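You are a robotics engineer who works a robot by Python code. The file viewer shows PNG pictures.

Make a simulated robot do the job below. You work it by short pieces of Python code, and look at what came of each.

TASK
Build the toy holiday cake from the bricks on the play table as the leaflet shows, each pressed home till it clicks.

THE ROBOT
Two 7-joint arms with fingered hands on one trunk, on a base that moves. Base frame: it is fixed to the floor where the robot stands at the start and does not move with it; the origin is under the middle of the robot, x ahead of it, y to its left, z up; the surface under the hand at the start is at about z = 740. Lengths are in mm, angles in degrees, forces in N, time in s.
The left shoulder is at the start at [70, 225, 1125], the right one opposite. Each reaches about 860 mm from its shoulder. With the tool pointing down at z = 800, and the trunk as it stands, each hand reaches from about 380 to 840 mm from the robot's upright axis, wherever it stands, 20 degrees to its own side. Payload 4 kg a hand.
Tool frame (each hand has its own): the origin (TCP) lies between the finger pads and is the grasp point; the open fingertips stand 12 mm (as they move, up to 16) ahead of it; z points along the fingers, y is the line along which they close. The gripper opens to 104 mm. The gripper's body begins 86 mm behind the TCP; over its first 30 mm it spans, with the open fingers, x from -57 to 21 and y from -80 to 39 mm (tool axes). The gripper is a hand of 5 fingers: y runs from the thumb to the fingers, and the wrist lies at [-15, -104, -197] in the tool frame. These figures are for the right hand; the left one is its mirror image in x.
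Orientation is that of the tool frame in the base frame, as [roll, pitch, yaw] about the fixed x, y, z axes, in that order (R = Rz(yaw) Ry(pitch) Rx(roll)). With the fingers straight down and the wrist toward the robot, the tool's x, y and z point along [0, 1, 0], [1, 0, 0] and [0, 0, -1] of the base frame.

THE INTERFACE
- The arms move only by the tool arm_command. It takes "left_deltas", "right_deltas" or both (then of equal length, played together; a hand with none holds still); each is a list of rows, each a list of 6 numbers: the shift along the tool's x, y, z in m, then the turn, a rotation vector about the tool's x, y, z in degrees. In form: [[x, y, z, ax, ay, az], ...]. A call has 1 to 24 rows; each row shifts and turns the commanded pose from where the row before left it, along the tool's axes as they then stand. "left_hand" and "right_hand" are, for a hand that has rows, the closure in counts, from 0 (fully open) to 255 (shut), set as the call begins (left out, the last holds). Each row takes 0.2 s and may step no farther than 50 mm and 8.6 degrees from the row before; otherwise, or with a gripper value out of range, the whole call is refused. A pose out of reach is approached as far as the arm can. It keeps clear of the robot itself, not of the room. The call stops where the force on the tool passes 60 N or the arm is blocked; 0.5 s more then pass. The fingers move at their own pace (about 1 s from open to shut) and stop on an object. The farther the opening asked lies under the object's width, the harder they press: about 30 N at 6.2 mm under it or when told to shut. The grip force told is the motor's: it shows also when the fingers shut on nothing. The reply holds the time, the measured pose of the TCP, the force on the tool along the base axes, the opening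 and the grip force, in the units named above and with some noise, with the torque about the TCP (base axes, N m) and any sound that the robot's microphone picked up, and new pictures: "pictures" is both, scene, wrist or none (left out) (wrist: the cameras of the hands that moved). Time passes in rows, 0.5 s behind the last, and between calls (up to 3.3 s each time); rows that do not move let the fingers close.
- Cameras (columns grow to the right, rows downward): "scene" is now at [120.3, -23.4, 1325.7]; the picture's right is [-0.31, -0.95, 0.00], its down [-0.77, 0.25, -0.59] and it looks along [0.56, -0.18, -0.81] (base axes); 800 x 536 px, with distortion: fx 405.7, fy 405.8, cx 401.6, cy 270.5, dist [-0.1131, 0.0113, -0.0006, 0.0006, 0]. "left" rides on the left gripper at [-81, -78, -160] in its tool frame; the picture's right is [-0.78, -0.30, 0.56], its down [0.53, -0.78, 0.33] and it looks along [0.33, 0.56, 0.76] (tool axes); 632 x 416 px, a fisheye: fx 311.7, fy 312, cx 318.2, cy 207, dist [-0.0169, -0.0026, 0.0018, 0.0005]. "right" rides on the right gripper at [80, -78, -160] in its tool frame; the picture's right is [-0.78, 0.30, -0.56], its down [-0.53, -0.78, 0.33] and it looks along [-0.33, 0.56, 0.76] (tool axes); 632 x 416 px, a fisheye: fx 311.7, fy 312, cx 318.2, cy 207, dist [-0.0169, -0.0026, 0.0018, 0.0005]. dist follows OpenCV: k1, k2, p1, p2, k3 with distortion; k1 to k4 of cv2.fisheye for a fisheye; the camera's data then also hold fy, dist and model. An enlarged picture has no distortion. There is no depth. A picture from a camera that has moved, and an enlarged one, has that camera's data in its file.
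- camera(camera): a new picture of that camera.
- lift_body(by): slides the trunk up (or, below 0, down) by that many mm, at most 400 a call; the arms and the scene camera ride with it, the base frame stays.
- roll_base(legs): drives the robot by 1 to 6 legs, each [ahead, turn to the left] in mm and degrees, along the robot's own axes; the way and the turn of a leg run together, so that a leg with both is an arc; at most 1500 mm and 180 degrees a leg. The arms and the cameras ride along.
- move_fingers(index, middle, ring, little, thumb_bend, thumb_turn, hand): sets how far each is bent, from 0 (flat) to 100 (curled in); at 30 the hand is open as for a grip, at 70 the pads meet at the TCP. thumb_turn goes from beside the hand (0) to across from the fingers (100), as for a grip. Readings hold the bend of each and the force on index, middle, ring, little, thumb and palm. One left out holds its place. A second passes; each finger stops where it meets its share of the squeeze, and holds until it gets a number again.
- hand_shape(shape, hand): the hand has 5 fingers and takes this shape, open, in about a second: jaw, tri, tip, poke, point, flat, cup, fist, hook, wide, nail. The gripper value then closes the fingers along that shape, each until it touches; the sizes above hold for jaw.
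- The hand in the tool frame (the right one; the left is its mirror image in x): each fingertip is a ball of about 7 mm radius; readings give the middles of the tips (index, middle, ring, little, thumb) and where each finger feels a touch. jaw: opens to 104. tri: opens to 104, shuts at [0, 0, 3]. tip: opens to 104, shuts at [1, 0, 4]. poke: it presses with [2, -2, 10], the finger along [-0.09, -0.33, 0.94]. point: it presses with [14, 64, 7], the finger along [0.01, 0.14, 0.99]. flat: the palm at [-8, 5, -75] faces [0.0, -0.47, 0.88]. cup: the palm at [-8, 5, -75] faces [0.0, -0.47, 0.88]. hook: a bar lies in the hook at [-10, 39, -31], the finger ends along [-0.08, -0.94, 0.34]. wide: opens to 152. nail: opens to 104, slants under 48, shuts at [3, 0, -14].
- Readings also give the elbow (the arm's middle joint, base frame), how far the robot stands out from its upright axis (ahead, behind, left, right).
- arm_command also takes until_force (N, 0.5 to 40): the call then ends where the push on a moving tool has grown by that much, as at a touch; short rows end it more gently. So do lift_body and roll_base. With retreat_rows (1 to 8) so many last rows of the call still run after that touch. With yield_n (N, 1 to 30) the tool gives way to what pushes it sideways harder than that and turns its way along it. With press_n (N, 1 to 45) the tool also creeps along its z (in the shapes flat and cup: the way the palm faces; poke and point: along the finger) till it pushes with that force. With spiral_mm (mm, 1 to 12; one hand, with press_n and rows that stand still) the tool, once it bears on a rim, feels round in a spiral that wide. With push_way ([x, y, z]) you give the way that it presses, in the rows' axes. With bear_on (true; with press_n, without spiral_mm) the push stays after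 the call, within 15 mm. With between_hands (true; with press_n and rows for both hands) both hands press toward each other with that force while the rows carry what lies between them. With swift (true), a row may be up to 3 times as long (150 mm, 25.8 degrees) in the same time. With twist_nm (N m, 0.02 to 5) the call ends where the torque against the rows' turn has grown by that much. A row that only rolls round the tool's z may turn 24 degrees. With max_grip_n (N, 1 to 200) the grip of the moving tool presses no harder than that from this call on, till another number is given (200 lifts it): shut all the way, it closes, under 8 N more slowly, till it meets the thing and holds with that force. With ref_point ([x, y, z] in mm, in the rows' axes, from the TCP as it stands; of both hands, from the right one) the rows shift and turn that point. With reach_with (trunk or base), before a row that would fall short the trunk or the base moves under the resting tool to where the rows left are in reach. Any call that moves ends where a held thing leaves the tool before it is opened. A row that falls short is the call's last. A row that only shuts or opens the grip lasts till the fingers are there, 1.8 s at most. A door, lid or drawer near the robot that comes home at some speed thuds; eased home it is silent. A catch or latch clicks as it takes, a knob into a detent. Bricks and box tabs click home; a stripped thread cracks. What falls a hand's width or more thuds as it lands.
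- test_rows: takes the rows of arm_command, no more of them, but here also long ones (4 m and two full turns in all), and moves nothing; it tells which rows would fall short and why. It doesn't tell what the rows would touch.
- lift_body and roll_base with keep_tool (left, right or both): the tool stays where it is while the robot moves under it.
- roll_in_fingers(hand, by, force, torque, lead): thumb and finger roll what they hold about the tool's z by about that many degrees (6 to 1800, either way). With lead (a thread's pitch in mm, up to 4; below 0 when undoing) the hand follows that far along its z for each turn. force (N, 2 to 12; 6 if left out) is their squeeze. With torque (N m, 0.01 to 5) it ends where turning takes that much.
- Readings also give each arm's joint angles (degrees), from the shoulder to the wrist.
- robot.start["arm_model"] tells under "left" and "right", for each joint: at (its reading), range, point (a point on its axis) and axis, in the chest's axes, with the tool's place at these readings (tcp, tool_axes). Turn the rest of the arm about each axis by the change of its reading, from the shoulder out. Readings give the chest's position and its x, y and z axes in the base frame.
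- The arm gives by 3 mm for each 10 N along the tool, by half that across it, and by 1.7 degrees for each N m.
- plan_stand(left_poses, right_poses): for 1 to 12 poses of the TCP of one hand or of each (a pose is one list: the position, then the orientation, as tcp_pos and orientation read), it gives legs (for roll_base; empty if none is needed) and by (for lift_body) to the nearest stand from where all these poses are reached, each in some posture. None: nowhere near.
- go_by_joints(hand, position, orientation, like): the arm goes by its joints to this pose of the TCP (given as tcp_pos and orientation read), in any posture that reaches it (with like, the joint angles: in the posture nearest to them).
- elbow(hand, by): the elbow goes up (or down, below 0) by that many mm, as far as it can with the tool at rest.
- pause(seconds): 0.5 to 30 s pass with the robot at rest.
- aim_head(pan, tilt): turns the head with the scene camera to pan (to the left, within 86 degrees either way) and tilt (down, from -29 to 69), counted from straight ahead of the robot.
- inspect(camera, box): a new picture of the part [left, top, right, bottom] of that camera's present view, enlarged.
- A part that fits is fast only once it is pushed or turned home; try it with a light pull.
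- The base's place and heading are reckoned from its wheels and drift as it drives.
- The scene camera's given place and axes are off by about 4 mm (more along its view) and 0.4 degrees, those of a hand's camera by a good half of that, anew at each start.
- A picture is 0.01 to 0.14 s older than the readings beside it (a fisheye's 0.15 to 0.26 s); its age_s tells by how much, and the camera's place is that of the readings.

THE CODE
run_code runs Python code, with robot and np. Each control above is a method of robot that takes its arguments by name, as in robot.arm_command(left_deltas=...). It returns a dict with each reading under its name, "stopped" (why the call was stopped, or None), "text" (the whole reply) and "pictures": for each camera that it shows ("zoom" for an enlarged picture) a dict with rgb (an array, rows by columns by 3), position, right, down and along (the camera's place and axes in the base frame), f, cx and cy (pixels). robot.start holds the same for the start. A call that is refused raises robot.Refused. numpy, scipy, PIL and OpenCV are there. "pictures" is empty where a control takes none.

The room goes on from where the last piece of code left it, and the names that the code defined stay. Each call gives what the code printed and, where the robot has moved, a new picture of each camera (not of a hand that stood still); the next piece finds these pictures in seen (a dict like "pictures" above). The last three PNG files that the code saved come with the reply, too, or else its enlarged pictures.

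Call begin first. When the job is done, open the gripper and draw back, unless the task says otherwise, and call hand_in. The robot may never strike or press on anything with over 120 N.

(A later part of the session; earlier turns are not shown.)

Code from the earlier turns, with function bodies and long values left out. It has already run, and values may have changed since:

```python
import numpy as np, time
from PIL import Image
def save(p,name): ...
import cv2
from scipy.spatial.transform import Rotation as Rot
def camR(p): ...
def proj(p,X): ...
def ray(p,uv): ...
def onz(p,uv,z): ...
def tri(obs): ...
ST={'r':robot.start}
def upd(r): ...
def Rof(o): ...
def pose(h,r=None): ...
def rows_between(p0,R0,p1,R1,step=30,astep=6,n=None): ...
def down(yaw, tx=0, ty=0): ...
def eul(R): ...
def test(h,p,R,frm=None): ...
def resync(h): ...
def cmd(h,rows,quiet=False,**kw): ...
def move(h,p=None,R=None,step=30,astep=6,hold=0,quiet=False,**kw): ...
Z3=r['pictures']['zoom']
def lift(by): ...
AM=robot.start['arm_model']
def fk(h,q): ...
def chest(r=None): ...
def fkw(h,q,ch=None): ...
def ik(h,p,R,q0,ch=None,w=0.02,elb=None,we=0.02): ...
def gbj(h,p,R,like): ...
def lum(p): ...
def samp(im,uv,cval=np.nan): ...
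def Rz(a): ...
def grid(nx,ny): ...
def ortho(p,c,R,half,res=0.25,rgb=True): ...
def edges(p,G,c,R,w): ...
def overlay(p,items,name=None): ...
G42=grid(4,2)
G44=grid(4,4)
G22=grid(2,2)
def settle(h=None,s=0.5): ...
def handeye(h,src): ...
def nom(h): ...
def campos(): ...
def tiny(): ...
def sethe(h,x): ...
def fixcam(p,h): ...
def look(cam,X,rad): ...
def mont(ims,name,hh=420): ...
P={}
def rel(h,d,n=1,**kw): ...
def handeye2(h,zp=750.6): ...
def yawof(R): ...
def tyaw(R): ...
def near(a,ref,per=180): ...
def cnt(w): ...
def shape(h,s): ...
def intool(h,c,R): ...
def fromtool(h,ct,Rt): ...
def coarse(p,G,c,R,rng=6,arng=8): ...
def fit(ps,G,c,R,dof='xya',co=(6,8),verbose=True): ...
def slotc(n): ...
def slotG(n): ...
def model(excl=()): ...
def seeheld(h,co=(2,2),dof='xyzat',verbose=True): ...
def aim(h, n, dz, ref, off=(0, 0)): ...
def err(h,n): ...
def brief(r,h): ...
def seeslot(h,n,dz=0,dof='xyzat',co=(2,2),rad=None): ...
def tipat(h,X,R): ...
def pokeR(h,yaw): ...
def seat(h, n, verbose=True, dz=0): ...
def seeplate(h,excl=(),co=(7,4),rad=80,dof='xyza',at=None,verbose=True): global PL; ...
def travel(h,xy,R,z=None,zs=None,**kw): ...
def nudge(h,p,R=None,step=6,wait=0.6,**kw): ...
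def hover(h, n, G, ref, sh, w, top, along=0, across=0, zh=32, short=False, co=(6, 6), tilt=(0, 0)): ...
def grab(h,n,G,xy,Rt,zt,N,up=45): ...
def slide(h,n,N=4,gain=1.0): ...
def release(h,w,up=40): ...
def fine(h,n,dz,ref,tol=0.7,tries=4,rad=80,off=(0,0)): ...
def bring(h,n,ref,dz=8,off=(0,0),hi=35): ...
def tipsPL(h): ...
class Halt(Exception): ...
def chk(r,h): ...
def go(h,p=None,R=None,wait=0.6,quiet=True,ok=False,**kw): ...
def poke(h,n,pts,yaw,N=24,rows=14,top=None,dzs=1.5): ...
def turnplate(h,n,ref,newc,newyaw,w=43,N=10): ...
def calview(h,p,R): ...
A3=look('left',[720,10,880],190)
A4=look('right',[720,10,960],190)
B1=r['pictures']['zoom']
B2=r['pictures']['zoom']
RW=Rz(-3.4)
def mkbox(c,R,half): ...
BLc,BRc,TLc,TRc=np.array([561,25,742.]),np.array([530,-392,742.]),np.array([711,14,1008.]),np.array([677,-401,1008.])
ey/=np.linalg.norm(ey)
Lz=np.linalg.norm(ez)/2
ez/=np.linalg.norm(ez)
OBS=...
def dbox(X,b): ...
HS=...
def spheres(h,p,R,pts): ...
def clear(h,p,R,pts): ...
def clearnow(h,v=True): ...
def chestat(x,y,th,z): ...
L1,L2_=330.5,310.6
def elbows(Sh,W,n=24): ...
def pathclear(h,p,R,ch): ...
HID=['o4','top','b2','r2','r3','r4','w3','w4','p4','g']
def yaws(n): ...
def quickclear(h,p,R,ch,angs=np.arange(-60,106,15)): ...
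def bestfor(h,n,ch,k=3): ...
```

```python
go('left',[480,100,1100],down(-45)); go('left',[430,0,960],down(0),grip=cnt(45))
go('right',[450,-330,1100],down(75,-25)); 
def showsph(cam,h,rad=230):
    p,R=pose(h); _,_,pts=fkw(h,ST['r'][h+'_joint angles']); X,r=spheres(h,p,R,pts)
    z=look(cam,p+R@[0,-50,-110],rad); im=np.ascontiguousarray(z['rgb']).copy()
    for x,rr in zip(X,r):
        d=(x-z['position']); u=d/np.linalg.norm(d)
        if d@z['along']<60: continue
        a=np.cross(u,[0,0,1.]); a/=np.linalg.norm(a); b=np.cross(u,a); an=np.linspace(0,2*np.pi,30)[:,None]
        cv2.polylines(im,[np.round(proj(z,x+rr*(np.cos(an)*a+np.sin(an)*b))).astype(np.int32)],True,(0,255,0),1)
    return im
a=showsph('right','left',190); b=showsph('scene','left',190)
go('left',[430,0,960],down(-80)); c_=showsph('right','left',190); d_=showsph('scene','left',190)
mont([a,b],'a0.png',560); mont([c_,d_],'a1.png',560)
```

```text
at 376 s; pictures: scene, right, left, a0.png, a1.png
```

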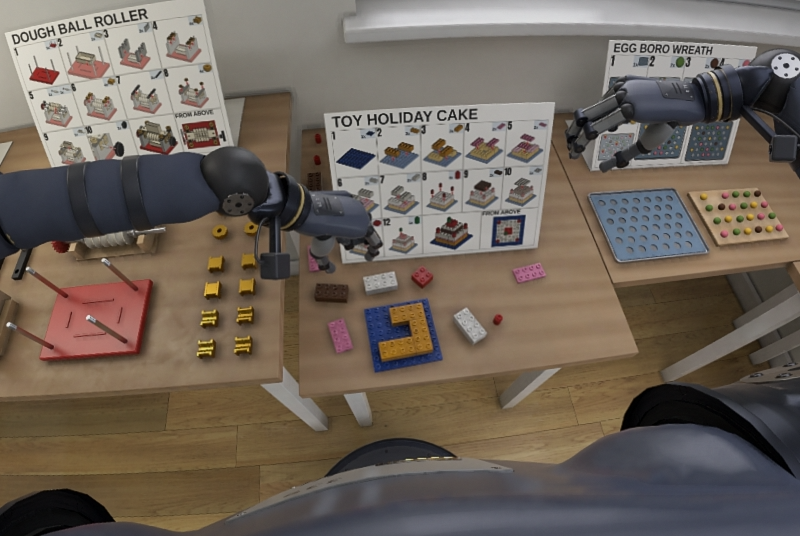

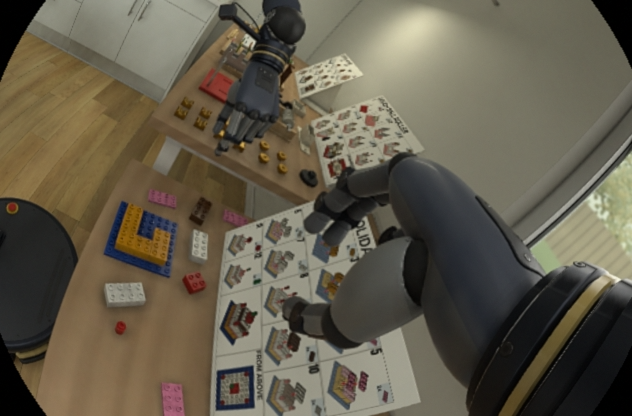

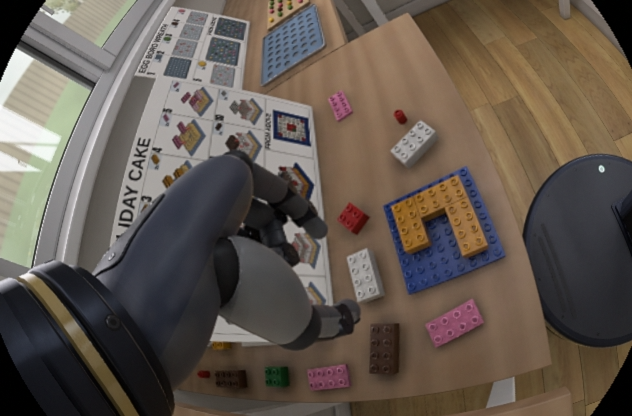

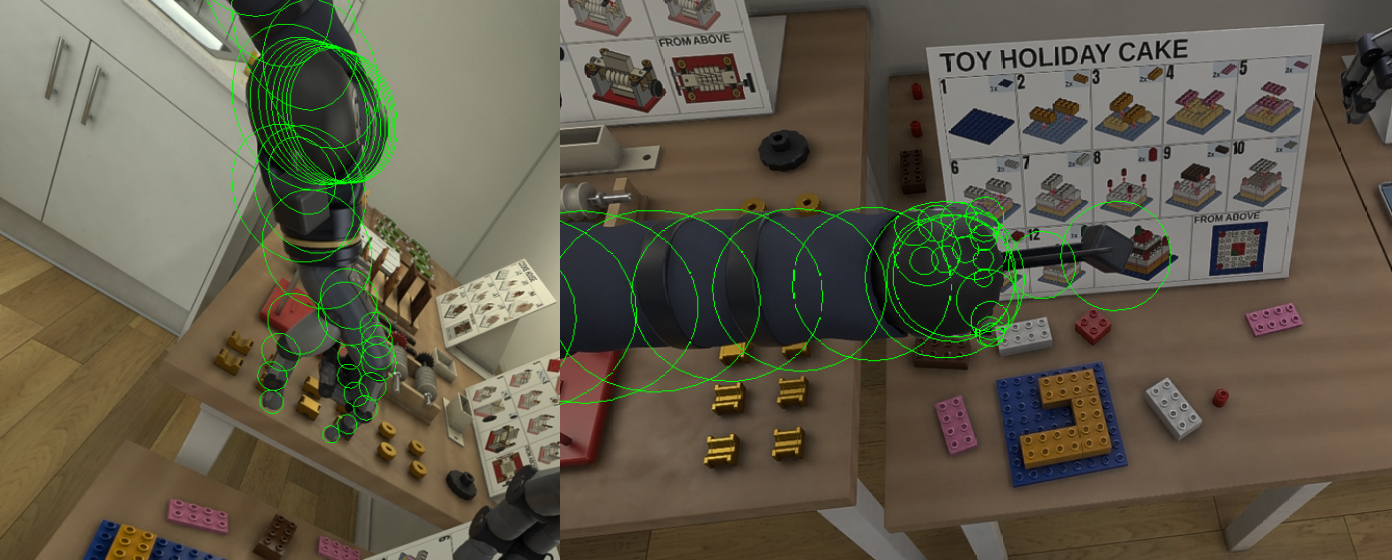

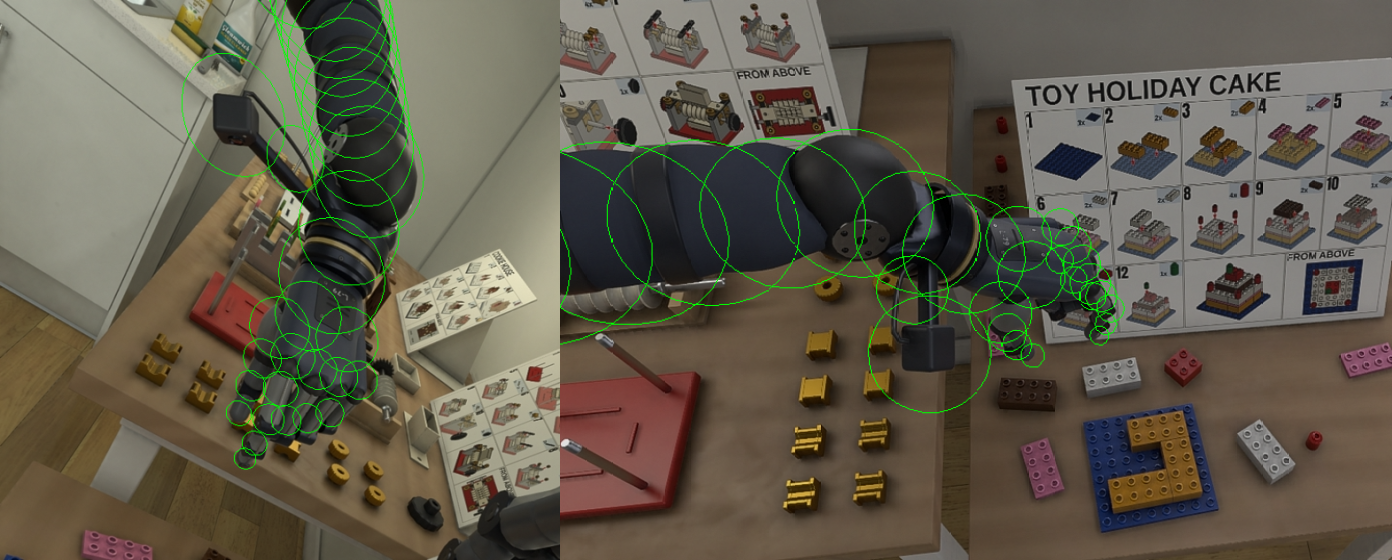

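```python
HS0=np.array([[0,30,4,8],[0,-30,3,10],[3,36,-16,9],[6,40,-42,11],[8,33,-65,12],[10,25,-88,14],[-10,25,-88,14],[-28,23,-90,14],[-45,19,-94,13],[-10,30,-42,11],[-28,20,-46,11],[-44,14,-56,11],
 [0,-42,-20,12],[2,-48,-43,14],[3,-44,-75,22],[0,-15,-105,24],[-35,-15,-105,23],[-15,-55,-128,38],[-15,-78,-160,36],[-15,-104,-197,42],[83,-84,-168,27],[40,-85,-168,18]],float)
WG=np.zeros(len(HS0)); WG[[0,2,3,4]]=[1,.85,.55,.3]; WG[[1,12,13,14]]=[-1,-.8,-.55,-.2]
def setw(w):
    global HS; HS=HS0.copy(); HS[:,1]+=WG*(w-45)/2
setw(45)
RA=np.r_[np.linspace(41,54,8),np.full(8,58)]
def spheres(h,p,R,pts):
    hs=HS.copy()
    if h=='left': hs[:,0]*=-1
    X=hs[:,:3]@R.T+p; w=pts[5]; e=pts[3]; s=pts[1]; t=np.linspace(0,1,9)[1:,None]
    return np.r_[X,w+(e-w)*t,e+(s-e)*t],np.r_[hs[:,3],RA]
def quickclear(h,p,R,ch,angs=np.arange(-60,106,15)):
    sg=1 if h=='left' else -1
    Sh=ch[0]+ch[1]@[70,225*sg,0]; W=p+R@[15*sg,-104,-197]
    d=W-Sh; D=np.linalg.norm(d)
    if D>L1+L2_-15: return None
    u=d/D; a=(L1**2-L2_**2+D*D)/(2*D); rr=np.sqrt(L1**2-a*a); v=np.array([0,0,1.])-u*u[2]; v/=np.linalg.norm(v); w=np.cross(v,u)*sg
    E=Sh+a*u+rr*(np.cos(np.radians(angs))[:,None]*v+np.sin(np.radians(angs))[:,None]*w)
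    hs=HS.copy(); hs[:,0]*=-sg; X=hs[:,:3]@R.T+p
    t=np.linspace(0,1,9)[1:,None]; A=np.concatenate([W+(E-W)[:,None]*t,E[:,None]+(Sh-E)[:,None]*t],1)
    names=list(OBS); DH=np.array([(dbox(X,OBS[n])-hs[:,3]) for n in names]); dh=DH.min(1); da=np.array([(dbox(A,OBS[n])-RA).min(1) for n in names])
    ax7=R@np.array([0,0.6018,0.7987]); bend=np.degrees(np.arccos(np.clip(((W-E)@ax7)/L2_,-1,1)))
    tot=np.minimum(dh.min(),da.min(0)); tot[bend>108]=-99
    i=tot.argmax(); who=(names[dh.argmin()][:4]+str(DH[dh.argmin()].argmin()) if dh.min()<da[:,i].min() else 'A'+names[da[:,i].argmin()][:4])
    return tot[i],angs[i],who,dict(zip(angs,tot)),E
def lean(yw,tx=0,ty=0): return down(yw)@Rot.from_euler('yx',[ty,tx],degrees=True).as_matrix() if False else down(yw)@Rot.from_euler('x',tx,degrees=True).as_matrix()@Rot.from_euler('y',ty,degrees=True).as_matrix()
def widthfor(n,yw):
    if n[0] in 'rg' and n!='red': return 30
    if n=='top': return 76
    if n=='red': return 44
    return 76 if abs(near(yw-yawof(P[n][1]),0))<45 else 44
def bestfor(h,n,ch,k=4,txs=(-6,0,6),yl=None):
    res=[]
    for yw in yl or yaws(n):
        b=None; setw(widthfor(n,yw))
        for ty in (-30,-20,-10,0,10,20,30):
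            for tx in txs:
                o=quickclear(h,np.r_[P[n][0][:2],min(757,P[n][0][2]+2)],lean(yw,tx,ty),ch)
                if o and (b is None or o[0]-0.1*abs(ty)-.3*abs(tx)>b[0]): b=(o[0]-0.1*abs(ty)-.3*abs(tx),f"{yw:.0f}/{tx}/{ty}:{o[0]:.0f}({o[2]},e{o[1]},up{o[3][0]:.0f})")
        if b: res.append(b)
    res.sort(reverse=True); return ' '.join(s for _,s in res[:k])
Lf=fixcam(dict(robot.camera(camera='left')['pictures']['left']),'left'); ims=[]
for n,uv,zt,G in [('p1',[341,104],750.7,G42),('p2',[455,321],750.7,G42),('p3',[328,376],750.7,G42),('b1',[385,346],763.5,G42),('w1',[364,273],763.5,G42),('w2',[414,141],763.5,G42),('red',[353,214],763.5,G22)]:
    c=onz(Lf,uv,zt); z=look('left',c,50); c,R,sc=coarse(z,G,c,Rz(0),8,90 if G is G42 else 45); print(n,end=' '); c,R,i=fit(z,G,c,R,dof='xya',co=None); P[n]=(c,R); ims.append(overlay(z,[(G,c,R)]))
P['r1']=(onz(Lf,[399,113],763.5),np.eye(3)); print(P['r1'][0])
mont(ims,'a0.png',200)
for n in ['p2','p3','b1']:
    for h in('left','right'): print(n,h,bestfor(h,n,chest()))
```

```text
p1 fit [ 472.77 -352.56  750.7 ] [  0.     0.   -84.92] {'n': 195, 'studs': 8, 'mad': 0.02, 'r': 2.81, 'sc': 0.0}
p2 fit [404.07  49.4  750.7 ] [ 0.    0.   10.44] {'n': 195, 'studs': 8, 'mad': 0.04, 'r': 2.9, 'sc': 0.0}
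p3 fit [587.21  81.59 750.7 ] [ 0.   0.  -0.3] {'n': 195, 'studs': 8, 'mad': 0.04, 'r': 2.9, 'sc': 0.0}
b1 fit [494.3   56.07 763.5 ] [ 0.   0.  76.9] {'n': 195, 'studs': 8, 'mad': 0.04, 'r': 2.94, 'sc': 0.0}
w1 fit [499.62 -43.23 763.5 ] [  0.     0.   -87.47] {'n': 195, 'studs': 8, 'mad': 0.02, 'r': 2.91, 'sc': 0.0}
w2 fit [ 377.97 -196.62  763.5 ] [ 0.   0.  23.1] {'n': 195, 'studs': 8, 'mad': 0.03, 'r': 2.89, 'sc': 0.0}
red fit [ 498.74 -128.79  763.5 ] [ 0.    0.   34.44] {'n': 99, 'studs': 4, 'mad': 0.03, 'r': 2.88, 'sc': 0.0}
[ 379.37 -251.6   763.5 ]
p2 left -170/6/-30:80(ltab13,e-60,up80) 10/0/30:57(ltab11,e-60,up57) 100/-6/-30:49(ltab3,e-60,up49) -80/6/30:16(ltab17,e-60,up16)
p2 right 10/0/30:82(ltab3,e-60,up82) -170/6/-30:66(ltab11,e-60,up66) 100/-6/-30:54(ltab3,e-60,up54) -80/6/20:17(ltab17,e-60,up17)
p3 left -0/0/20:4(boar5,e-60,up4) 90/0/-30:1(ltab5,e-60,up1) -90/0/10:-19(ltab14,e-60,up-19)
p3 right -0/0/0:1(lstu20,e-60,up1) 90/0/-20:0(ltab6,e-60,up0)
b1 left -13/-6/20:35(boar0,e-60,up35) 167/6/0:28(lstu20,e-60,up28) 77/-6/0:26(ltab3,e-60,up26) -103/6/0:4(ltab17,e-60,up4)
b1 right -13/0/10:34(boar0,e-60,up34) 167/6/-20:32(boar12,e-60,up32) 77/-6/0:24(ltab3,e-60,up24) -103/6/20:-14(ltab17,e-60,up-14)
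at 376 s; pictures: a0.png
```

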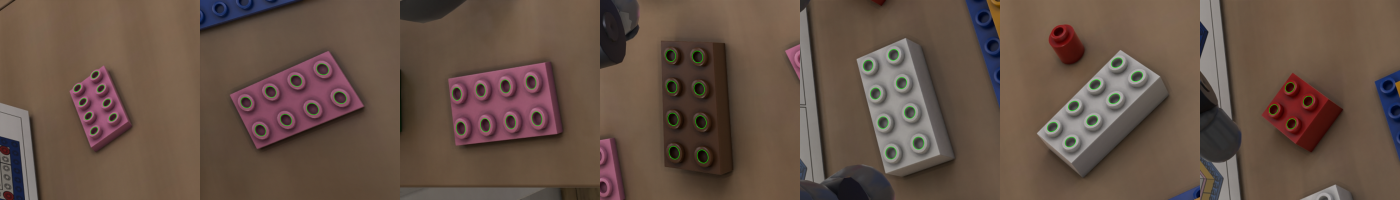

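```python
def ikbest(h,p,R,ch,E,seeds=None):
    out=[]
    for q0 in seeds or ([90,50,-70,70,60,-60,0],[120,40,-100,70,90,-60,-40],[100,70,-90,70,0,-60,60],[100,50,-90,60,120,-60,-90]):
        q,e=ik(h,p,R,np.array(q0,float),ch,w=0.002,elb=E,we=0.2)
        rng=np.array(AM[h]['range']); out.append((round(e,1),round(np.linalg.norm(fkw(h,q,ch)[2][3]-E)),np.round(q)))
    out.sort(key=lambda t:t[0]+t[1]*.1); return out[0]
for th,zc in [(-55,1230)]:
    ch=chestat(147,-171,th,zc); print('heading',th,zc,ch[0]+ch[1]@[70,225,0])
    for n in HID: print('  ',n,bestfor('left',n,ch,txs=(0,)))
    for n,o in [('o4',(-91,0,-10)),('top',(-70,0,0)),('w3',(-32,0,-10)),('w4',(-95,0,-20)),('p4',(-101,0,-10)),('g',(-90,0,0)),('r2',(-60,0,20)),('r3',(0,0,20)),('r4',(30,0,30)),('b2',(88,-6,20))]:
        setw(widthfor(n,o[0]))
        for zz in (756,1070):
            p=np.r_[P[n][0][:2],zz]; R=lean(*o); c_=quickclear('left',p,R,ch,np.array([0.,30.]))
            if c_: print(n,zz,round(c_[0]),c_[2],ikbest('left',p,R,ch,c_[4][0]))
```

```text
heading -55 1230 [ 371.46  -99.29 1230.  ]
   o4 89/0/10:42(Aboar,e0,up42) -91/0/0:35(boar20,e0,up35) 179/0/-30:37(Aboar,e-15,up37) -1/0/-20:6(boar19,e15,up3)
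   top -70/0/10:37(Aboar,e60,up31) 110/0/-20:35(sill20,e-15,up35) 20/0/30:25(Aboar,e0,up25)
   b2 178/0/-20:39(ltab14,e-30,up39) 88/0/10:-1(ltab4,e-60,up-1) -2/0/10:-8(boar19,e0,up-8) -92/0/10:-23(ltab14,e-60,up-23)
   r2 -90/0/20:32(wall11,e-45,up32) 60/0/-10:29(wall20,e-45,up29) -30/0/20:30(wall9,e-15,up30) 90/0/-30:30(sill20,e0,up30)
   r3 -30/0/20:16(ltab17,e-60,up16) 0/0/30:16(wall3,e-45,up16) 90/0/-30:9(ltab4,e-45,up9) 30/0/20:8(wall5,e-60,up8)
   r4 30/0/30:19(ltab11,e-30,up19) -30/0/20:14(ltab17,e30,up2) 60/0/20:11(ltab8,e-60,up11) 90/0/0:4(ltab4,e-60,up4)
   w3 58/0/0:44(wall20,e0,up44) -122/0/30:44(Aboar,e-15,up43) -32/0/-10:39(Aboar,e-15,up38)
   w4 -95/0/-20:39(web0,e-30,up39) 85/0/20:36(web17,e-15,up36) 175/0/30:34(sill19,e-45,up34) -5/0/-20:-31(Aboar,e105,up-44)
   p4 -101/0/-20:32(web20,e-30,up32) 79/0/20:32(web11,e15,up30) 169/0/-10:27(sill19,e-15,up27) -11/0/20:-34(Aboar,e-60,up-45)
   g -90/0/0:50(web20,e-30,up50) -60/0/-20:43(web20,e-15,up43) 60/0/20:42(wall20,e15,up41) -120/0/10:39(sill19,e-45,up39)
o4 756 33 ltab18 (np.float64(2.1), 34, array([  68.,   82., -145.,   55.,   18.,   59.,   54.]))
o4 1070 93 boar1 (np.float64(8.2), 161, array([ 32., 122., -66.,  81., 162., -74., -87.]))
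top 756 34 ltab17 (np.float64(2.5), 41, array([  70.,   83., -145.,   56.,   33.,   42.,   55.]))
top 1070 56 sill0 (np.float64(8.7), 156, array([ 29., 123., -65.,  81., 162., -53., -75.]))
w3 756 38 Aboar (np.float64(4.9), 97, array([  82.,   80., -145.,   72.,   64.,   10.,   60.]))
w3 1070 34 sill0 (np.float64(9.5), 129, array([  4., 131., -47.,  97., 162., -21., -23.]))
w4 756 39 web0 (np.float64(2.4), 46, array([  72.,   71., -145.,   53.,   12.,   62.,   69.]))
w4 1070 79 wall19 (np.float64(8.7), 169, array([ 12., 115., -42.,  82., 162., -75., -73.]))
p4 756 15 web20 (np.float64(6.6), 121, array([  68.,   69., -118.,   64.,  162.,  -45.,  -94.]))
p4 1070 92 wall19 (np.float64(20.4), 268, array([ 145.,   83., -145.,   82.,  130.,  -78.,  -51.]))
g 756 50 web20 (np.float64(4.6), 90, array([  83.,   72., -145.,   67.,   13.,   33.,   63.]))
g 1070 93 wall8 (np.float64(9.8), 168, array([  2., 121., -32.,  91., 162., -48., -73.]))
r2 756 28 wall11 (np.float64(3.6), 68, array([  76.,   83., -145.,   65.,   70.,   18.,   14.]))
r2 1070 28 sill0 (np.float64(9.6), 132, array([ 15., 128., -59.,  91., 162., -22., -72.]))
r3 756 14 ltab11 (np.float64(4.4), 78, array([  79.,   81., -145.,   68.,   37.,  -28.,   97.]))
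r3 1070 16 wall3 (np.float64(0.0), 1, array([-19., 142., -60.,  92., 122., -10.,  36.]))
r4 756 19 ltab11 (np.float64(5.3), 91, array([  80.,   75., -145.,   73.,   60.,  -58.,  102.]))
r4 1070 77 wall5 (np.float64(0.8), 15, array([-21., 145., -51., 100., 102., -43.,  77.]))
b2 756 5 ltab4 (np.float64(4.5), 78, array([  78.,   74., -145.,   68.,   96.,  -72.,  132.]))
b2 1070 55 wall20 (np.float64(0.0), 0, array([-24., 144., -52.,  95., 130., -68., 107.]))
at 376 s; pictures: none, as the robot has not moved
```

```python
AMN={h:(np.array(AM[h]['axis'])/np.linalg.norm(AM[h]['axis'],axis=1,keepdims=True),np.array(AM[h]['point']),np.array(AM[h]['at']),np.array(AM[h]['tcp']),np.array(AM[h]['tool_axes']).T,np.array(AM[h]['range'])) for h in AM}
KK={h:[np.array([[0,-a[2],a[1]],[a[2],0,-a[0]],[-a[1],a[0],0]]) for a in AMN[h][0]] for h in AM}
I3=np.eye(3)
def fkj(h,q,ch):
    ax,pt,at,tcp,ta,_=AMN[h]; R=ch[1]; t=ch[0]; pts=np.empty((7,3)); axs=np.empty((7,3)); th=np.radians(q-at); s=np.sin(th); c=1-np.cos(th)
    for i in range(7):
        pts[i]=R@pt[i]+t; axs[i]=R@ax[i]; K=KK[h][i]; R=R@(I3+s[i]*K+c[i]*(K@K)); t=pts[i]-R@pt[i]
    return R@tcp+t,R@ta,pts,axs
def ikfast(h,p,R,E,q,ch,it=25):
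    q=np.array(q,float)
    for k in range(it):
        pp,RR,pts,axs=fkj(h,q,ch); M=R@RR.T; v=np.array([M[2,1]-M[1,2],M[0,2]-M[2,0],M[1,0]-M[0,1]])/2; sn=np.linalg.norm(v); an=np.arctan2(sn,(np.trace(M)-1)/2)
        e=np.r_[p-pp,v/max(sn,1e-9)*an*200,(E-pts[3])*0.1]
        J=np.r_[np.cross(axs,pp-pts).T,axs.T*200,(np.cross(axs,pts[3]-pts)*(np.arange(7)<3)[:,None]).T*0.1]
        dq=np.degrees(np.linalg.solve(J.T@J+np.eye(7)*4,J.T@e)); m=np.abs(dq).max(); q+=dq*min(1,30/max(m,1e-9))
        if m<0.03: break
    q=(q+180)%360-180
    return q,np.linalg.norm(e[:6]),np.linalg.norm(E-pts[3])
def variants(q):
    out=[]
    for a in (q,):
        for s in (0,1):
            for w in (0,1):
                v=np.array(q)
                if s: v[0]+=180; v[1]=180-v[1]; v[2]+=180
                if w: v[4]+=180; v[5]=-v[5]; v[6]+=180
                out.append((v+180)%360-180)
    return out
def margin(h,q):
    rng=AMN[h][5]; return np.minimum(q-rng[:,0],rng[:,1]-q).min()
def solveq(h,p,R,E,ch):
    q,e,ee=ikfast(h,p,R,E,[80,50,-100,70,50,-50,20],ch,it=40)
    if e>2 or ee>8: return None
    return [v for v in variants(q) if margin(h,v)>6 and np.linalg.norm(fkj(h,v,ch)[0]-p)<6]
DZ=np.array([0,30,60,100,140,180,220,260,300.])
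ANG=np.arange(-60,121,10.)
def sweep(h,p,R,ch,dzs=DZ):
    sg=1 if h=='left' else -1
    Sh=ch[0]+ch[1]@[70,225*sg,0]; W=p+R@[15*sg,-104,-197]; d=W-Sh; D=np.linalg.norm(d)
    if D>L1+L2_-22: return None
    u=d/D; a=(L1**2-L2_**2+D*D)/(2*D); rr=np.sqrt(L1**2-a*a); v=np.array([0,0,1.])-u*u[2]; v/=np.linalg.norm(v); w=np.cross(v,u)*sg
    E=Sh+a*u+rr*(np.cos(np.radians(ANG))[:,None]*v+np.sin(np.radians(ANG))[:,None]*w)
    hs=HS.copy(); hs[:,0]*=-sg; X=(hs[:,:3]@R.T+p)[None]+dzs[:,None,None]*[0,0,1]
    names=list(OBS); DH=np.array([(dbox(X,OBS[n])-hs[:,3]).min(0) for n in names]); dh=DH.min(1)
    if dh.min()<3: return None
    t=np.linspace(0,1,9)[1:,None]; A=np.concatenate([W+(E-W)[:,None]*t,E[:,None]+(Sh-E)[:,None]*t],1)[None]+dzs[:5,None,None,None]*[0,0,1]
    da=np.array([(dbox(A,OBS[n])-RA).min((0,2)) for n in names]).min(0)
    return dh.min(),names[dh.argmin()][:4]+str(DH[dh.argmin()].argmin()),da,E
def search(n,stands,yl=None,txs=(0,),tys=(-30,-20,-10,0,10,20,30),k=3,h='left',zt=756):
    C=[]; p=np.r_[P[n][0][:2],zt]
    for st in stands:
        ch=chestat(*st)
        for yw in yl or yaws(n):
            setw(widthfor(n,yw))
            for ty in tys:
                for tx in txs:
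                    R=lean(yw,tx,ty); o=sweep(h,p,R,ch)
                    if o is None: continue
                    for i,a in enumerate(ANG):
                        C.append((min(o[0],o[2][i]-5)+0.1*o[2][i]-0.12*abs(ty)-.3*abs(tx),st,yw,tx,ty,a,o[0],o[1],o[2][i],o[3][i]))
    C.sort(key=lambda c:-c[0]); out=[]; seenk=set(); tried=0
    for s,st,yw,tx,ty,a,dh,who,da,E in C:
        if (st,yw) in seenk: continue
        if s<0 or tried>250: break
        tried+=1; qs=solveq(h,p,lean(yw,tx,ty),E,chestat(*st))
        if qs:
            seenk.add((st,yw)); out.append((st,yw,tx,ty,qs)); print(f"{n} {st} {yw:.0f}/{tx}/{ty} e{a:.0f} hand {dh:.0f}({who}) arm {da:.0f}",[list(map(int,np.round(q))) for q in qs])
            if len(out)>=k: break
    return out
t0=time.time()
for n in HID:
    search(n,[(147,-171,-25,1170),(147,-171,-45,1170),(147,-171,-70,1170)],k=4)
print(time.time()-t0)
```

```text
o4 (147, -171, -45, 1170) -91/0/-10 e50 hand 33(boar20) arm 56 [[72, 85, -117, 66, -21, 56, 80]]
o4 (147, -171, -25, 1170) -91/0/-10 e50 hand 33(boar20) arm 54 [[82, 52, -128, 53, -17, 59, 83]]
o4 (147, -171, -70, 1170) -91/0/-10 e-20 hand 33(boar20) arm 34 [[-23, 96, -85, 62, -129, -73, -144], [-23, 96, -85, 62, 51, 73, 36], [157, 84, 95, 62, -129, -73, -144], [157, 84, 95, 62, 51, 73, 36]]
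o4 (147, -171, -70, 1170) 179/0/10 e20 hand 18(sill19) arm 38 [[58, 97, -129, 56, -23, 80, -10]]
top (147, -171, -45, 1170) -70/0/0 e60 hand 19(sill8) arm 57 [[15, 85, -52, 67, 149, -38, -83], [15, 85, -52, 67, -31, 38, 97]]
top (147, -171, -25, 1170) -70/0/0 e60 hand 19(sill8) arm 56 [[77, 55, -115, 54, 152, -40, -80], [77, 55, -115, 54, -28, 40, 100]]
top (147, -171, -70, 1170) -70/0/0 e-20 hand 19(sill8) arm 39 [[-24, 97, -85, 63, 69, 62, 39], [-24, 97, -85, 63, -111, -62, -141], [156, 83, 95, 63, 69, 62, 39], [156, 83, 95, 63, -111, -62, -141]]
top (147, -171, -70, 1170) 110/0/-30 e0 hand 22(sill20) arm 25 [[-59, 113, -29, 88, 89, -45, -155], [-59, 113, -29, 88, -91, 45, 25]]
b2 (147, -171, -70, 1170) 178/0/-10 e-10 hand 23(lstu20) arm 53 [[-45, 98, -54, 59, -11, 70, -10], [135, 82, 126, 59, -11, 70, -10]]
b2 (147, -171, -45, 1170) 178/0/-10 e-50 hand 23(lstu20) arm 27 [[86, 32, 137, 58, -145, -78, 157], [86, 32, 137, 58, 35, 78, -23]]
r2 (147, -171, -70, 1170) 30/0/-10 e-20 hand 16(sill15) arm 36 [[125, 68, 128, 84, -22, -21, -124], [-55, 112, -52, 84, -22, -21, -124]]
r2 (147, -171, -70, 1170) 0/0/-10 e-30 hand 10(sill3) arm 35 [[116, 72, 127, 77, -61, -39, -107], [116, 72, 127, 77, 119, 39, 73]]
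r2 (147, -171, -25, 1170) 0/0/-20 e80 hand 10(sill0) arm 37 [[60, 57, -85, 61, 77, -23, 43], [60, 57, -85, 61, -103, 23, -137]]
r2 (147, -171, -45, 1170) 0/0/-20 e80 hand 10(sill0) arm 37 [[-17, 74, -6, 73, 73, -23, 42], [-17, 74, -6, 73, -107, 23, -138]]
r3 (147, -171, -25, 1170) -30/0/20 e70 hand 15(ltab17) arm 42 [[70, 59, -101, 64, 54, -26, 24], [70, 59, -101, 64, -126, 26, -156]]
r3 (147, -171, -45, 1170) -30/0/20 e70 hand 15(ltab17) arm 42 [[-24, 80, -6, 76, 48, -25, 25], [-24, 80, -6, 76, -132, 25, -155]]
r3 (147, -171, -70, 1170) 0/0/30 e-20 hand 16(wall3) arm 39 [[119, 71, 135, 78, 18, -20, 151]]
r3 (147, -171, -70, 1170) -30/0/20 e-30 hand 15(ltab17) arm 26 [[123, 77, 121, 73, -57, -39, -155], [123, 77, 121, 73, 123, 39, 25], [-57, 103, -59, 73, -57, -39, -155], [-57, 103, -59, 73, 123, 39, 25]]
r4 (147, -171, -70, 1170) 30/0/30 e-20 hand 19(ltab11) arm 31 [[118, 66, 137, 85, 77, -24, 121], [118, 66, 137, 85, -103, 24, -59]]
w3 (147, -171, -70, 1170) 58/0/-10 e0 hand 15(sill3) arm 28 [[-56, 121, -30, 94, -113, 32, -2]]
w3 (147, -171, -70, 1170) -122/0/30 e-10 hand 15(sill1) arm 46 [[128, 80, 133, 65, 63, 66, -12], [-52, 100, -47, 65, 63, 66, -12]]
w3 (147, -171, -45, 1170) -122/0/30 e-50 hand 15(sill1) arm 18 [[86, 28, 138, 63, 104, 83, -7]]
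w3 (147, -171, -45, 1170) 58/0/-10 e50 hand 15(sill3) arm 6 [[93, 56, -139, 83, 61, -66, 151], [93, 56, -139, 83, -119, 66, -29]]
w4 (147, -171, -70, 1170) -95/0/-20 e0 hand 25(sill19) arm 46 [[-37, 99, -53, 65, -149, -67, -125], [-37, 99, -53, 65, 31, 67, 55], [143, 81, 127, 65, -149, -67, -125], [143, 81, 127, 65, 31, 67, 55]]
w4 (147, -171, -70, 1170) 85/0/10 e10 hand 14(sill20) arm 35 [[-52, 118, -25, 92, 113, -51, 148], [-52, 118, -25, 92, -67, 51, -32]]
w4 (147, -171, -45, 1170) -95/0/-20 e-50 hand 25(sill19) arm 19 [[86, 26, 137, 62, -96, -88, -130], [86, 26, 137, 62, 84, 88, 50]]
w4 (147, -171, -45, 1170) 85/0/10 e50 hand 14(sill20) arm 14 [[93, 52, -138, 79, 93, -83, 152], [93, 52, -138, 79, -87, 83, -28]]
p4 (147, -171, -70, 1170) -101/0/-10 e20 hand 15(web20) arm 56 [[-33, 103, -38, 78, 20, 45, 59]]
p4 (147, -171, -45, 1170) -101/0/-10 e50 hand 15(web20) arm 26 [[88, 59, -134, 67, -17, 46, 91]]
p4 (147, -171, -70, 1170) 79/0/10 e60 hand 14(sill20) arm 22 [[80, 79, -119, 85, 84, -89, 155], [80, 79, -119, 85, -96, 89, -25]]
p4 (147, -171, -70, 1170) 169/0/-30 e40 hand 10(sill19) arm 32 [[80, 62, -136, 54, 129, -92, -133], [80, 62, -136, 54, -51, 92, 47]]
g (147, -171, -70, 1170) -120/0/10 e30 hand 25(sill19) arm 49 [[29, 99, -92, 74, 6, 47, 37]]
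g (147, -171, -70, 1170) -90/0/0 e-10 hand 22(boar20) arm 59 [[126, 68, 137, 79, 66, 52, 30], [126, 68, 137, 79, -114, -52, -150], [-54, 112, -43, 79, 66, 52, 30], [-54, 112, -43, 79, -114, -52, -150]]
g (147, -171, -45, 1170) -120/0/10 e-50 hand 25(sill19) arm 28 [[89, 17, 135, 66, -86, -80, -165], [89, 17, 135, 66, 94, 80, 15]]
g (147, -171, -45, 1170) -90/0/0 e-50 hand 22(boar20) arm 21 [[90, 15, 135, 73, -77, -74, -141], [90, 15, 135, 73, 103, 74, 39]]
1.9792900085449219
at 376 s; pictures: none, as the robot has not moved
```

```python
print('dough foot',onz(A4,[[460,305],[428,243],[350,218],[298,257]],863))
z=look('right',[900,280,930],130); save(z,'a0.png')
for n in ['w3','w4','p4','g']:
    search(n,[(147,-171,25,1150),(147,-171,45,1150),(147,-171,70,1150)],k=3,h='right',yl=None if n!='g' else [60,75,90,105,120])
for n in ['w3','w4','p4','g']:
    search(n,[(147,-171,-60,1100),(147,-171,-80,1100),(147,-171,-100,1100)],k=4)
```

```text
dough foot [[992.96 205.53 863.  ]
 [998.85 296.3  863.  ]
 [899.6  295.83 863.  ]
 [806.99 213.98 863.  ]]
w3 (147, -171, 70, 1150) 58/0/-20 e0 hand 3(boar20) arm 25 [[141, 64, 132, 98, -47, -32, 163], [141, 64, 132, 98, 133, 32, -17], [-39, 116, -48, 98, -47, -32, 163], [-39, 116, -48, 98, 133, 32, -17]]
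w4 (147, -171, 70, 1150) -95/0/-10 e20 hand 9(sill20) arm 34 [[-58, 121, -9, 85, 123, -65, 153], [-58, 121, -9, 85, -57, 65, -27]]
w4 (147, -171, 45, 1150) -95/0/-10 e50 hand 9(sill20) arm 13 [[91, 39, -135, 65, 107, -89, 156], [91, 39, -135, 65, -73, 89, -24]]
w4 (147, -171, 70, 1150) 85/0/20 e20 hand 5(web20) arm 50 [[-5, 101, -66, 78, 22, 49, 72]]
p4 (147, -171, 70, 1150) 79/0/20 e0 hand 31(sill19) arm 52 [[7, 101, -97, 71, -142, -63, -121], [7, 101, -97, 71, 38, 63, 59]]
p4 (147, -171, 45, 1150) 79/0/20 e-40 hand 31(sill19) arm 37 [[95, 33, 141, 71, -98, -80, -128], [95, 33, 141, 71, 82, 80, 52]]
p4 (147, -171, 70, 1150) -101/0/0 e10 hand 9(web16) arm 27 [[-40, 117, -37, 96, 113, -50, 164], [-40, 117, -37, 96, -67, 50, -16]]
g (147, -171, 70, 1150) 120/0/-20 e-10 hand 38(web5) arm 60 [[146, 72, 116, 79, 58, 61, -6], [-34, 108, -64, 79, 58, 61, -6]]
g (147, -171, 70, 1150) 90/0/0 e20 hand 33(sill19) arm 56 [[26, 105, -98, 79, -156, -42, -131], [26, 105, -98, 79, 24, 42, 49]]
g (147, -171, 45, 1150) 90/0/0 e-40 hand 33(sill19) arm 39 [[98, 25, 140, 75, -89, -71, -146], [98, 25, 140, 75, 91, 71, 34]]
w3 (147, -171, -80, 1100) 58/0/-10 e-10 hand 15(sill3) arm 23 [[148, 57, 116, 102, -114, 21, -1], [-32, 123, -64, 102, -114, 21, -1]]
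w3 (147, -171, -60, 1100) 58/0/-10 e10 hand 15(sill3) arm 21 [[-47, 132, -24, 99, 78, -39, 163], [-47, 132, -24, 99, -102, 39, -17]]
w3 (147, -171, -60, 1100) -122/0/30 e-20 hand 15(sill1) arm 42 [[121, 57, 134, 75, 73, 71, -12], [-59, 123, -46, 75, 73, 71, -12]]
w3 (147, -171, -80, 1100) -122/0/30 e-20 hand 15(sill1) arm 39 [[2, 104, -112, 69, 66, 76, -13]]
w4 (147, -171, -60, 1100) -95/0/-20 e-10 hand 25(sill19) arm 46 [[126, 59, 138, 75, -136, -71, -127], [126, 59, 138, 75, 44, 71, 53], [-54, 121, -42, 75, -136, -71, -127], [-54, 121, -42, 75, 44, 71, 53]]
w4 (147, -171, -80, 1100) -95/0/-20 e-20 hand 25(sill19) arm 45 [[-9, 105, -101, 70, -134, -79, -134], [-9, 105, -101, 70, 46, 79, 46]]
w4 (147, -171, -80, 1100) 85/0/10 e0 hand 14(sill20) arm 30 [[156, 58, 118, 100, 122, -45, 138], [156, 58, 118, 100, -58, 45, -42], [-24, 122, -62, 100, 122, -45, 138], [-24, 122, -62, 100, -58, 45, -42]]
w4 (147, -171, -60, 1100) 85/0/10 e10 hand 14(sill20) arm 28 [[-50, 135, -20, 96, 122, -56, 144], [-50, 135, -20, 96, -58, 56, -36]]
p4 (147, -171, -80, 1100) -101/0/-10 e-10 hand 15(web20) arm 56 [[154, 65, 108, 85, -130, -62, -140], [154, 65, 108, 85, 50, 62, 40], [-26, 115, -72, 85, -130, -62, -140], [-26, 115, -72, 85, 50, 62, 40]]
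p4 (147, -171, -60, 1100) -101/0/-10 e0 hand 15(web20) arm 53 [[-53, 130, -30, 84, -134, -54, -130], [-53, 130, -30, 84, 46, 54, 50]]
p4 (147, -171, -100, 1100) -101/0/-10 e-40 hand 15(web20) arm 37 [[8, 101, -138, 74, 69, 84, 30], [8, 101, -138, 74, -111, -84, -150]]
p4 (147, -171, -80, 1100) 79/0/10 e20 hand 14(sill20) arm 31 [[-29, 119, -37, 96, 113, -63, 147], [-29, 119, -37, 96, -67, 63, -33]]
g (147, -171, -80, 1100) -120/0/10 e10 hand 25(sill19) arm 50 [[21, 113, -102, 79, -152, -56, -157], [21, 113, -102, 79, 28, 56, 23]]
g (147, -171, -60, 1100) -120/0/10 e10 hand 25(sill19) arm 49 [[-42, 120, -34, 81, -146, -52, -153], [-42, 120, -34, 81, 34, 52, 27]]
g (147, -171, -80, 1100) -90/0/0 e-20 hand 22(boar20) arm 52 [[154, 66, 98, 84, 68, 63, 29], [154, 66, 98, 84, -112, -63, -151], [-26, 114, -82, 84, 68, 63, 29], [-26, 114, -82, 84, -112, -63, -151]]
g (147, -171, -60, 1100) -90/0/0 e-10 hand 22(boar20) arm 49 [[128, 49, 139, 86, -114, -53, -144], [128, 49, 139, 86, 66, 53, 36], [-52, 131, -41, 86, -114, -53, -144], [-52, 131, -41, 86, 66, 53, 36]]
at 376 s; pictures: a0.png
```

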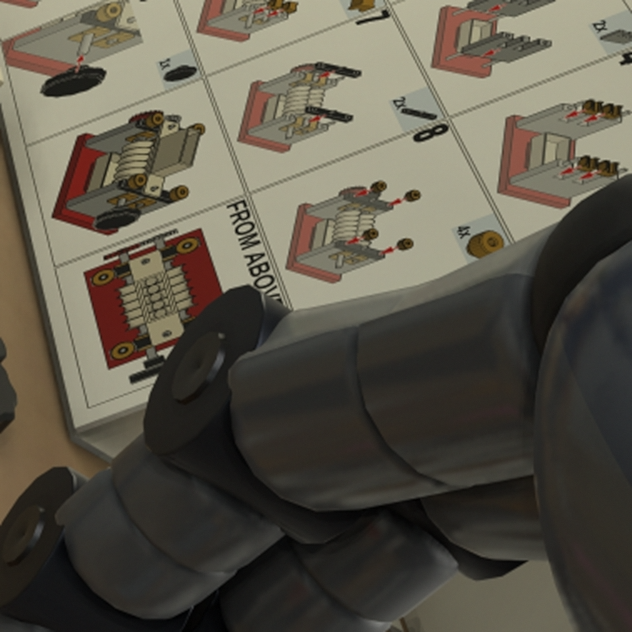

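```python
d=ray(A4,[[428,243],[445,150]]); print(A4['position']+d*((296-A4['position'][1])/d[:,1])[:,None])
go('left',[400,60,1050],down(-60)); go('right',[400,-330,1080],down(30))
r=upd(robot.lift_body(by=75)); print(r['chest position'])
def base(): return np.array(ST['r']['robot x, y, heading'])
def drive(legs):
    r=upd(robot.roll_base(legs=[[float(a),float(b)] for a,b in legs])); print('base',r['robot x, y, heading'],r['stopped'],r.get('heard'),'chest',r['chest position'],'out',r['stands out'])
    if r['stopped']: raise Halt(r['stopped'])
    return r
b=base(); d=np.array([140,-171])-b[:2]; hd=np.degrees(np.arctan2(d[1],d[0]))
drive([[0,hd-b[2]],[np.linalg.norm(d),0],[0,-25-hd]])
r=upd(robot.aim_head(pan=30,tilt=55)); print(r['left_tcp_pos'],r['left_orientation'],r['left_elbow'],r['right_tcp_pos'])
```

```text
[[998.58 296.   863.18]
 [963.69 296.   958.81]]
[0.5, -0.9, 1351.4]
base [89.5, -111.3, -52.3] stopped in leg 2: the robot was blocked (the scanner: something stands in the base's way); the commanded pose is now the measured one None chest [88.9, -112.9, 1352.3] out [464.0, 270.0, 527.0, 623.0]
Traceback (most recent call last):
  File "code62", line 11, in <module>
    drive([[0,hd-b[2]],[np.linalg.norm(d),0],[0,-25-hd]])
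    ~~~~~^^^^^^^^^^^^^^^^^^^^^^^^^^^^^^^^^^^^^^^^^^^^^^^^
  File "code62", line 8, in drive
    if r['stopped']: raise Halt(r['stopped'])
                     ^^^^^^^^^^^^^^^^^^^^^^^^
Halt: stopped in leg 2: the robot was blocked (the scanner: something stands in the base's way); the commanded pose is now the measured one
at 391 s; pictures: scene, right, left
```

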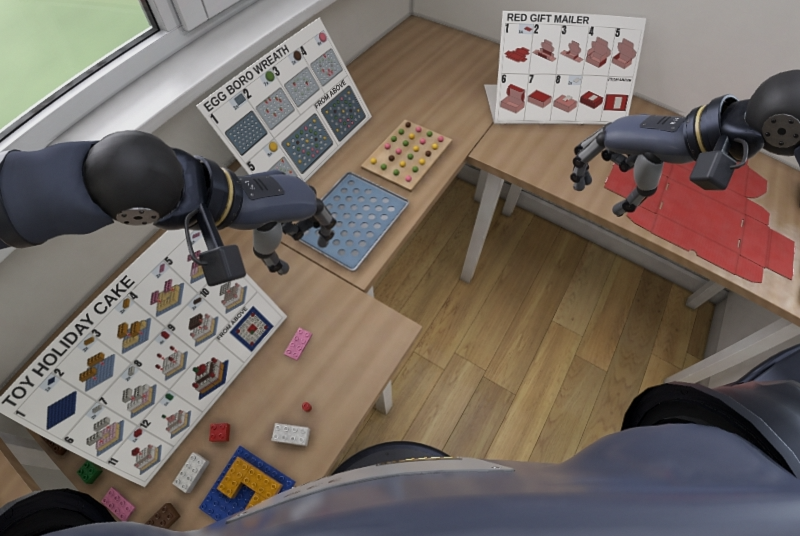

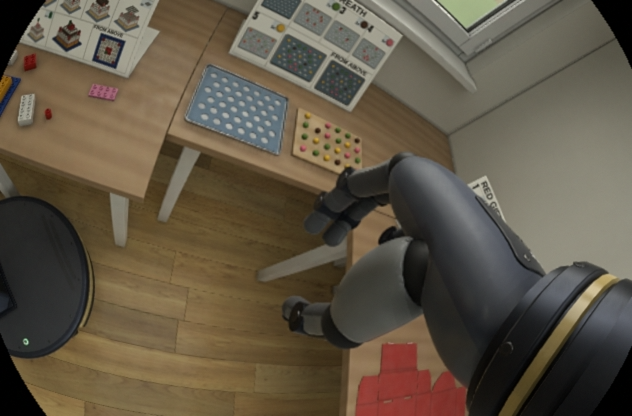

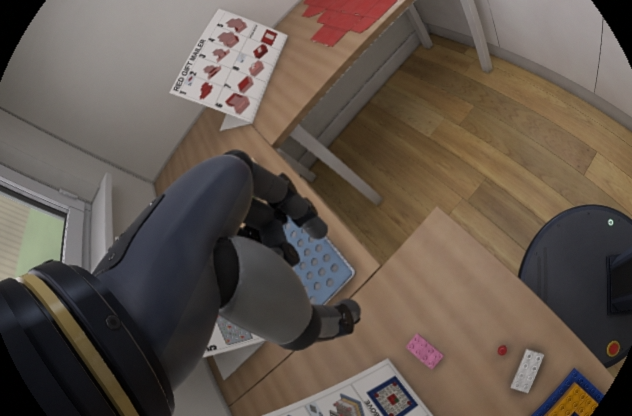

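```python
b=base(); d=np.array([98,-168])-b[:2]; hd=np.degrees(np.arctan2(d[1],d[0])); print(hd,np.linalg.norm(d))
drive([[0,hd-b[2]],[np.linalg.norm(d),0]])
b=base(); drive([[0,-4-b[2]]])
b=base(); drive([[132-b[0],0]])
```

```text
-81.47417581129992 57.333585270764296
base [89.5, -111.3, -52.8] stopped in leg 1: the robot was blocked (the scanner: something stands in the base's way); the commanded pose is now the measured one None chest [89.0, -112.9, 1352.3] out [464.0, 270.0, 527.0, 623.0]
Traceback (most recent call last):
  File "code63", line 3, in <module>
    drive([[0,hd-b[2]],[np.linalg.norm(d),0]])
    ~~~~~^^^^^^^^^^^^^^^^^^^^^^^^^^^^^^^^^^^^^
  File "code62", line 8, in drive
    if r['stopped']: raise Halt(r['stopped'])
                     ^^^^^^^^^^^^^^^^^^^^^^^^
Halt: stopped in leg 1: the robot was blocked (the scanner: something stands in the base's way); the commanded pose is now the measured one
at 393 s; pictures: scene, right
```

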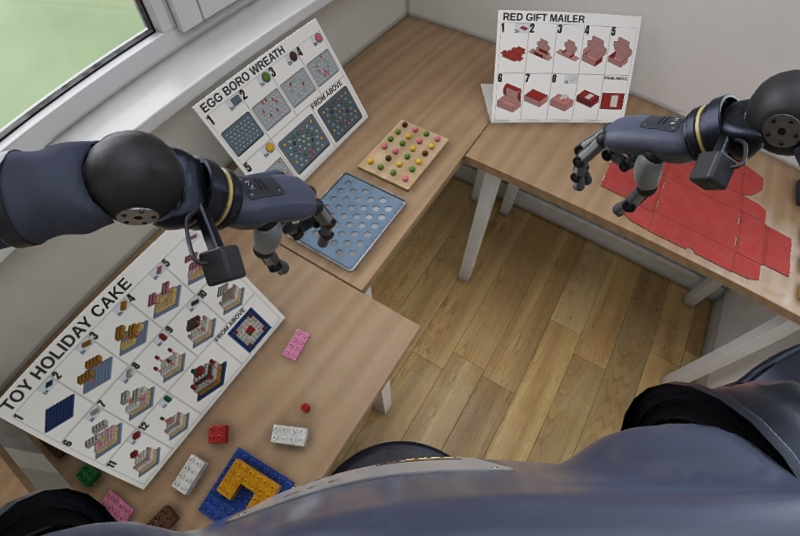

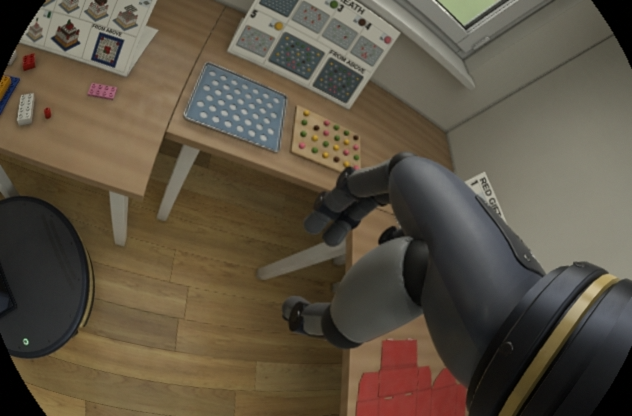

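```python
print(ST['r']['text'][-600:])
z=robot.inspect(camera='right',box=[0,150,200,370])['pictures']['zoom']; z=fixcam(dict(z),'right'); im=np.ascontiguousarray(z['rgb']).copy()
an=np.linspace(0,2*np.pi,80); b=base()
for zz in (0,200):
    X=np.c_[b[0]+270*np.cos(an),b[1]+270*np.sin(an),0*an+zz]; uv=proj(z,X)
    for u in uv: 
        if np.abs(u).max()<2000: cv2.circle(im,(int(u[0]),int(u[1])),1,(0,255,0),-1)
for X in ([360,48,0],[331,-413,0]):
    u=proj(z,np.array(X,float)); cv2.circle(im,(int(u[0]),int(u[1])),4,(255,0,0),1)
Image.fromarray(im).save('a0.png')
z=robot.inspect(camera='left',box=[480,170,632,416])['pictures']['zoom']; save(z,'a1.png')
```

```text
, [-24.7, -7.1, -55.9], [-36.2, -8.7, -62.1], [0.0, -29.6, 2.8]]
right_joint angles: [-28.6, 77.3, 35.4, 131.6, 82.6, -65.2, 4.6]
right_elbow: [-310.9, -492.6, 1290.7]
trunk travel left (down, up): [-846.0, 94.0]
robot x, y, heading: [89.5, -111.3, -52.8]
stands out: [464.0, 270.0, 527.0, 623.0]
chest position: [89.0, -112.9, 1352.3]
chest axes: [[0.6096, -0.7927, -0.0001], [0.7927, 0.6096, 0.0], [0.0, -0.0001, 1.0]]
head pan, tilt: [-10.1, 60.0]
stops so far: 2
stopped in leg 1: the robot was blocked (the scanner: something stands in the base's way); the commanded pose is now the measured one
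at 393 s; pictures: a0.png, a1.png
```

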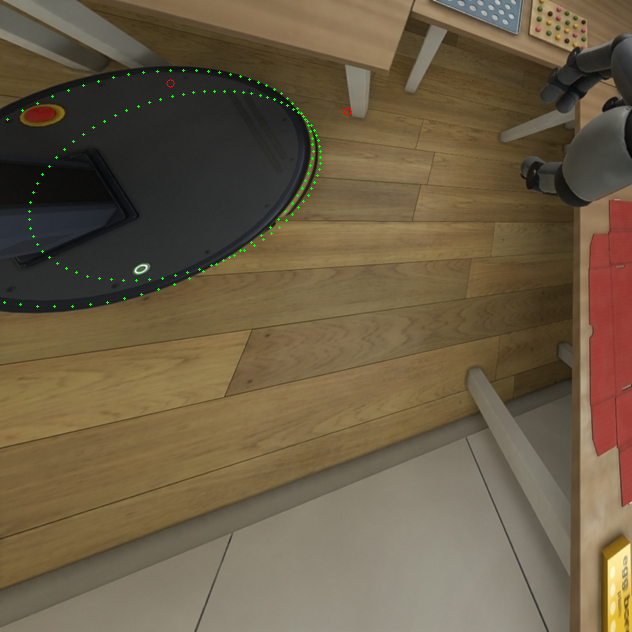

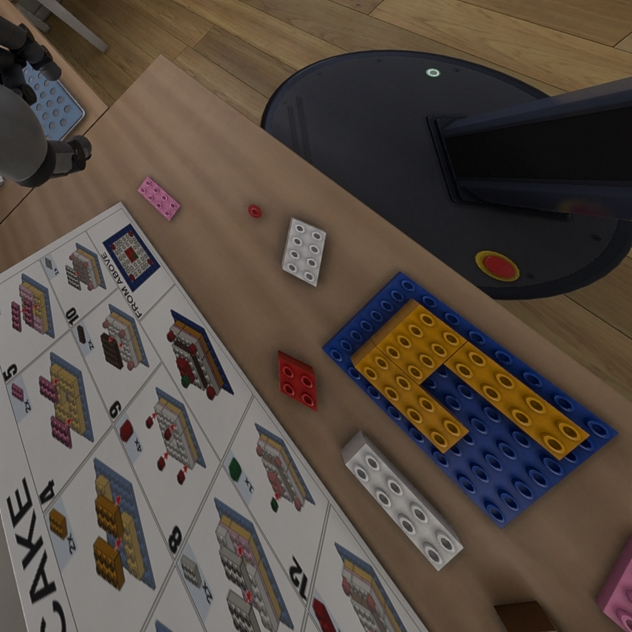

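```python
drive([[-70,0]])
b=base(); d=np.array([50,-166])-b[:2]; hd=np.degrees(np.arctan2(d[1],d[0])); print(hd,np.linalg.norm(d))
hd2=near(hd+180,0,360); print(hd2)
drive([[0,hd-b[2]],[np.linalg.norm(d),0]])
b=base(); drive([[0,-4-b[2]]])
b=base(); drive([[120-b[0],0]])
```

```text
base [44.3, -52.6, -52.4] None None chest [46.3, -56.4, 1351.4] out [466.0, 270.0, 527.0, 623.0]
-87.1224751596428 113.54316359869493
92.87752484035718
base [47.0, -169.8, -87.9] None None chest [48.5, -169.1, 1351.4] out [463.0, 270.0, 527.0, 623.0]
base [46.6, -168.6, -2.1] None None chest [50.1, -171.2, 1351.9] out [464.0, 270.0, 526.0, 624.0]
base [123.3, -172.2, -1.8] None None chest [125.2, -172.3, 1350.2] out [464.0, 270.0, 527.0, 623.0]
at 404 s; pictures: scene, right, left
```

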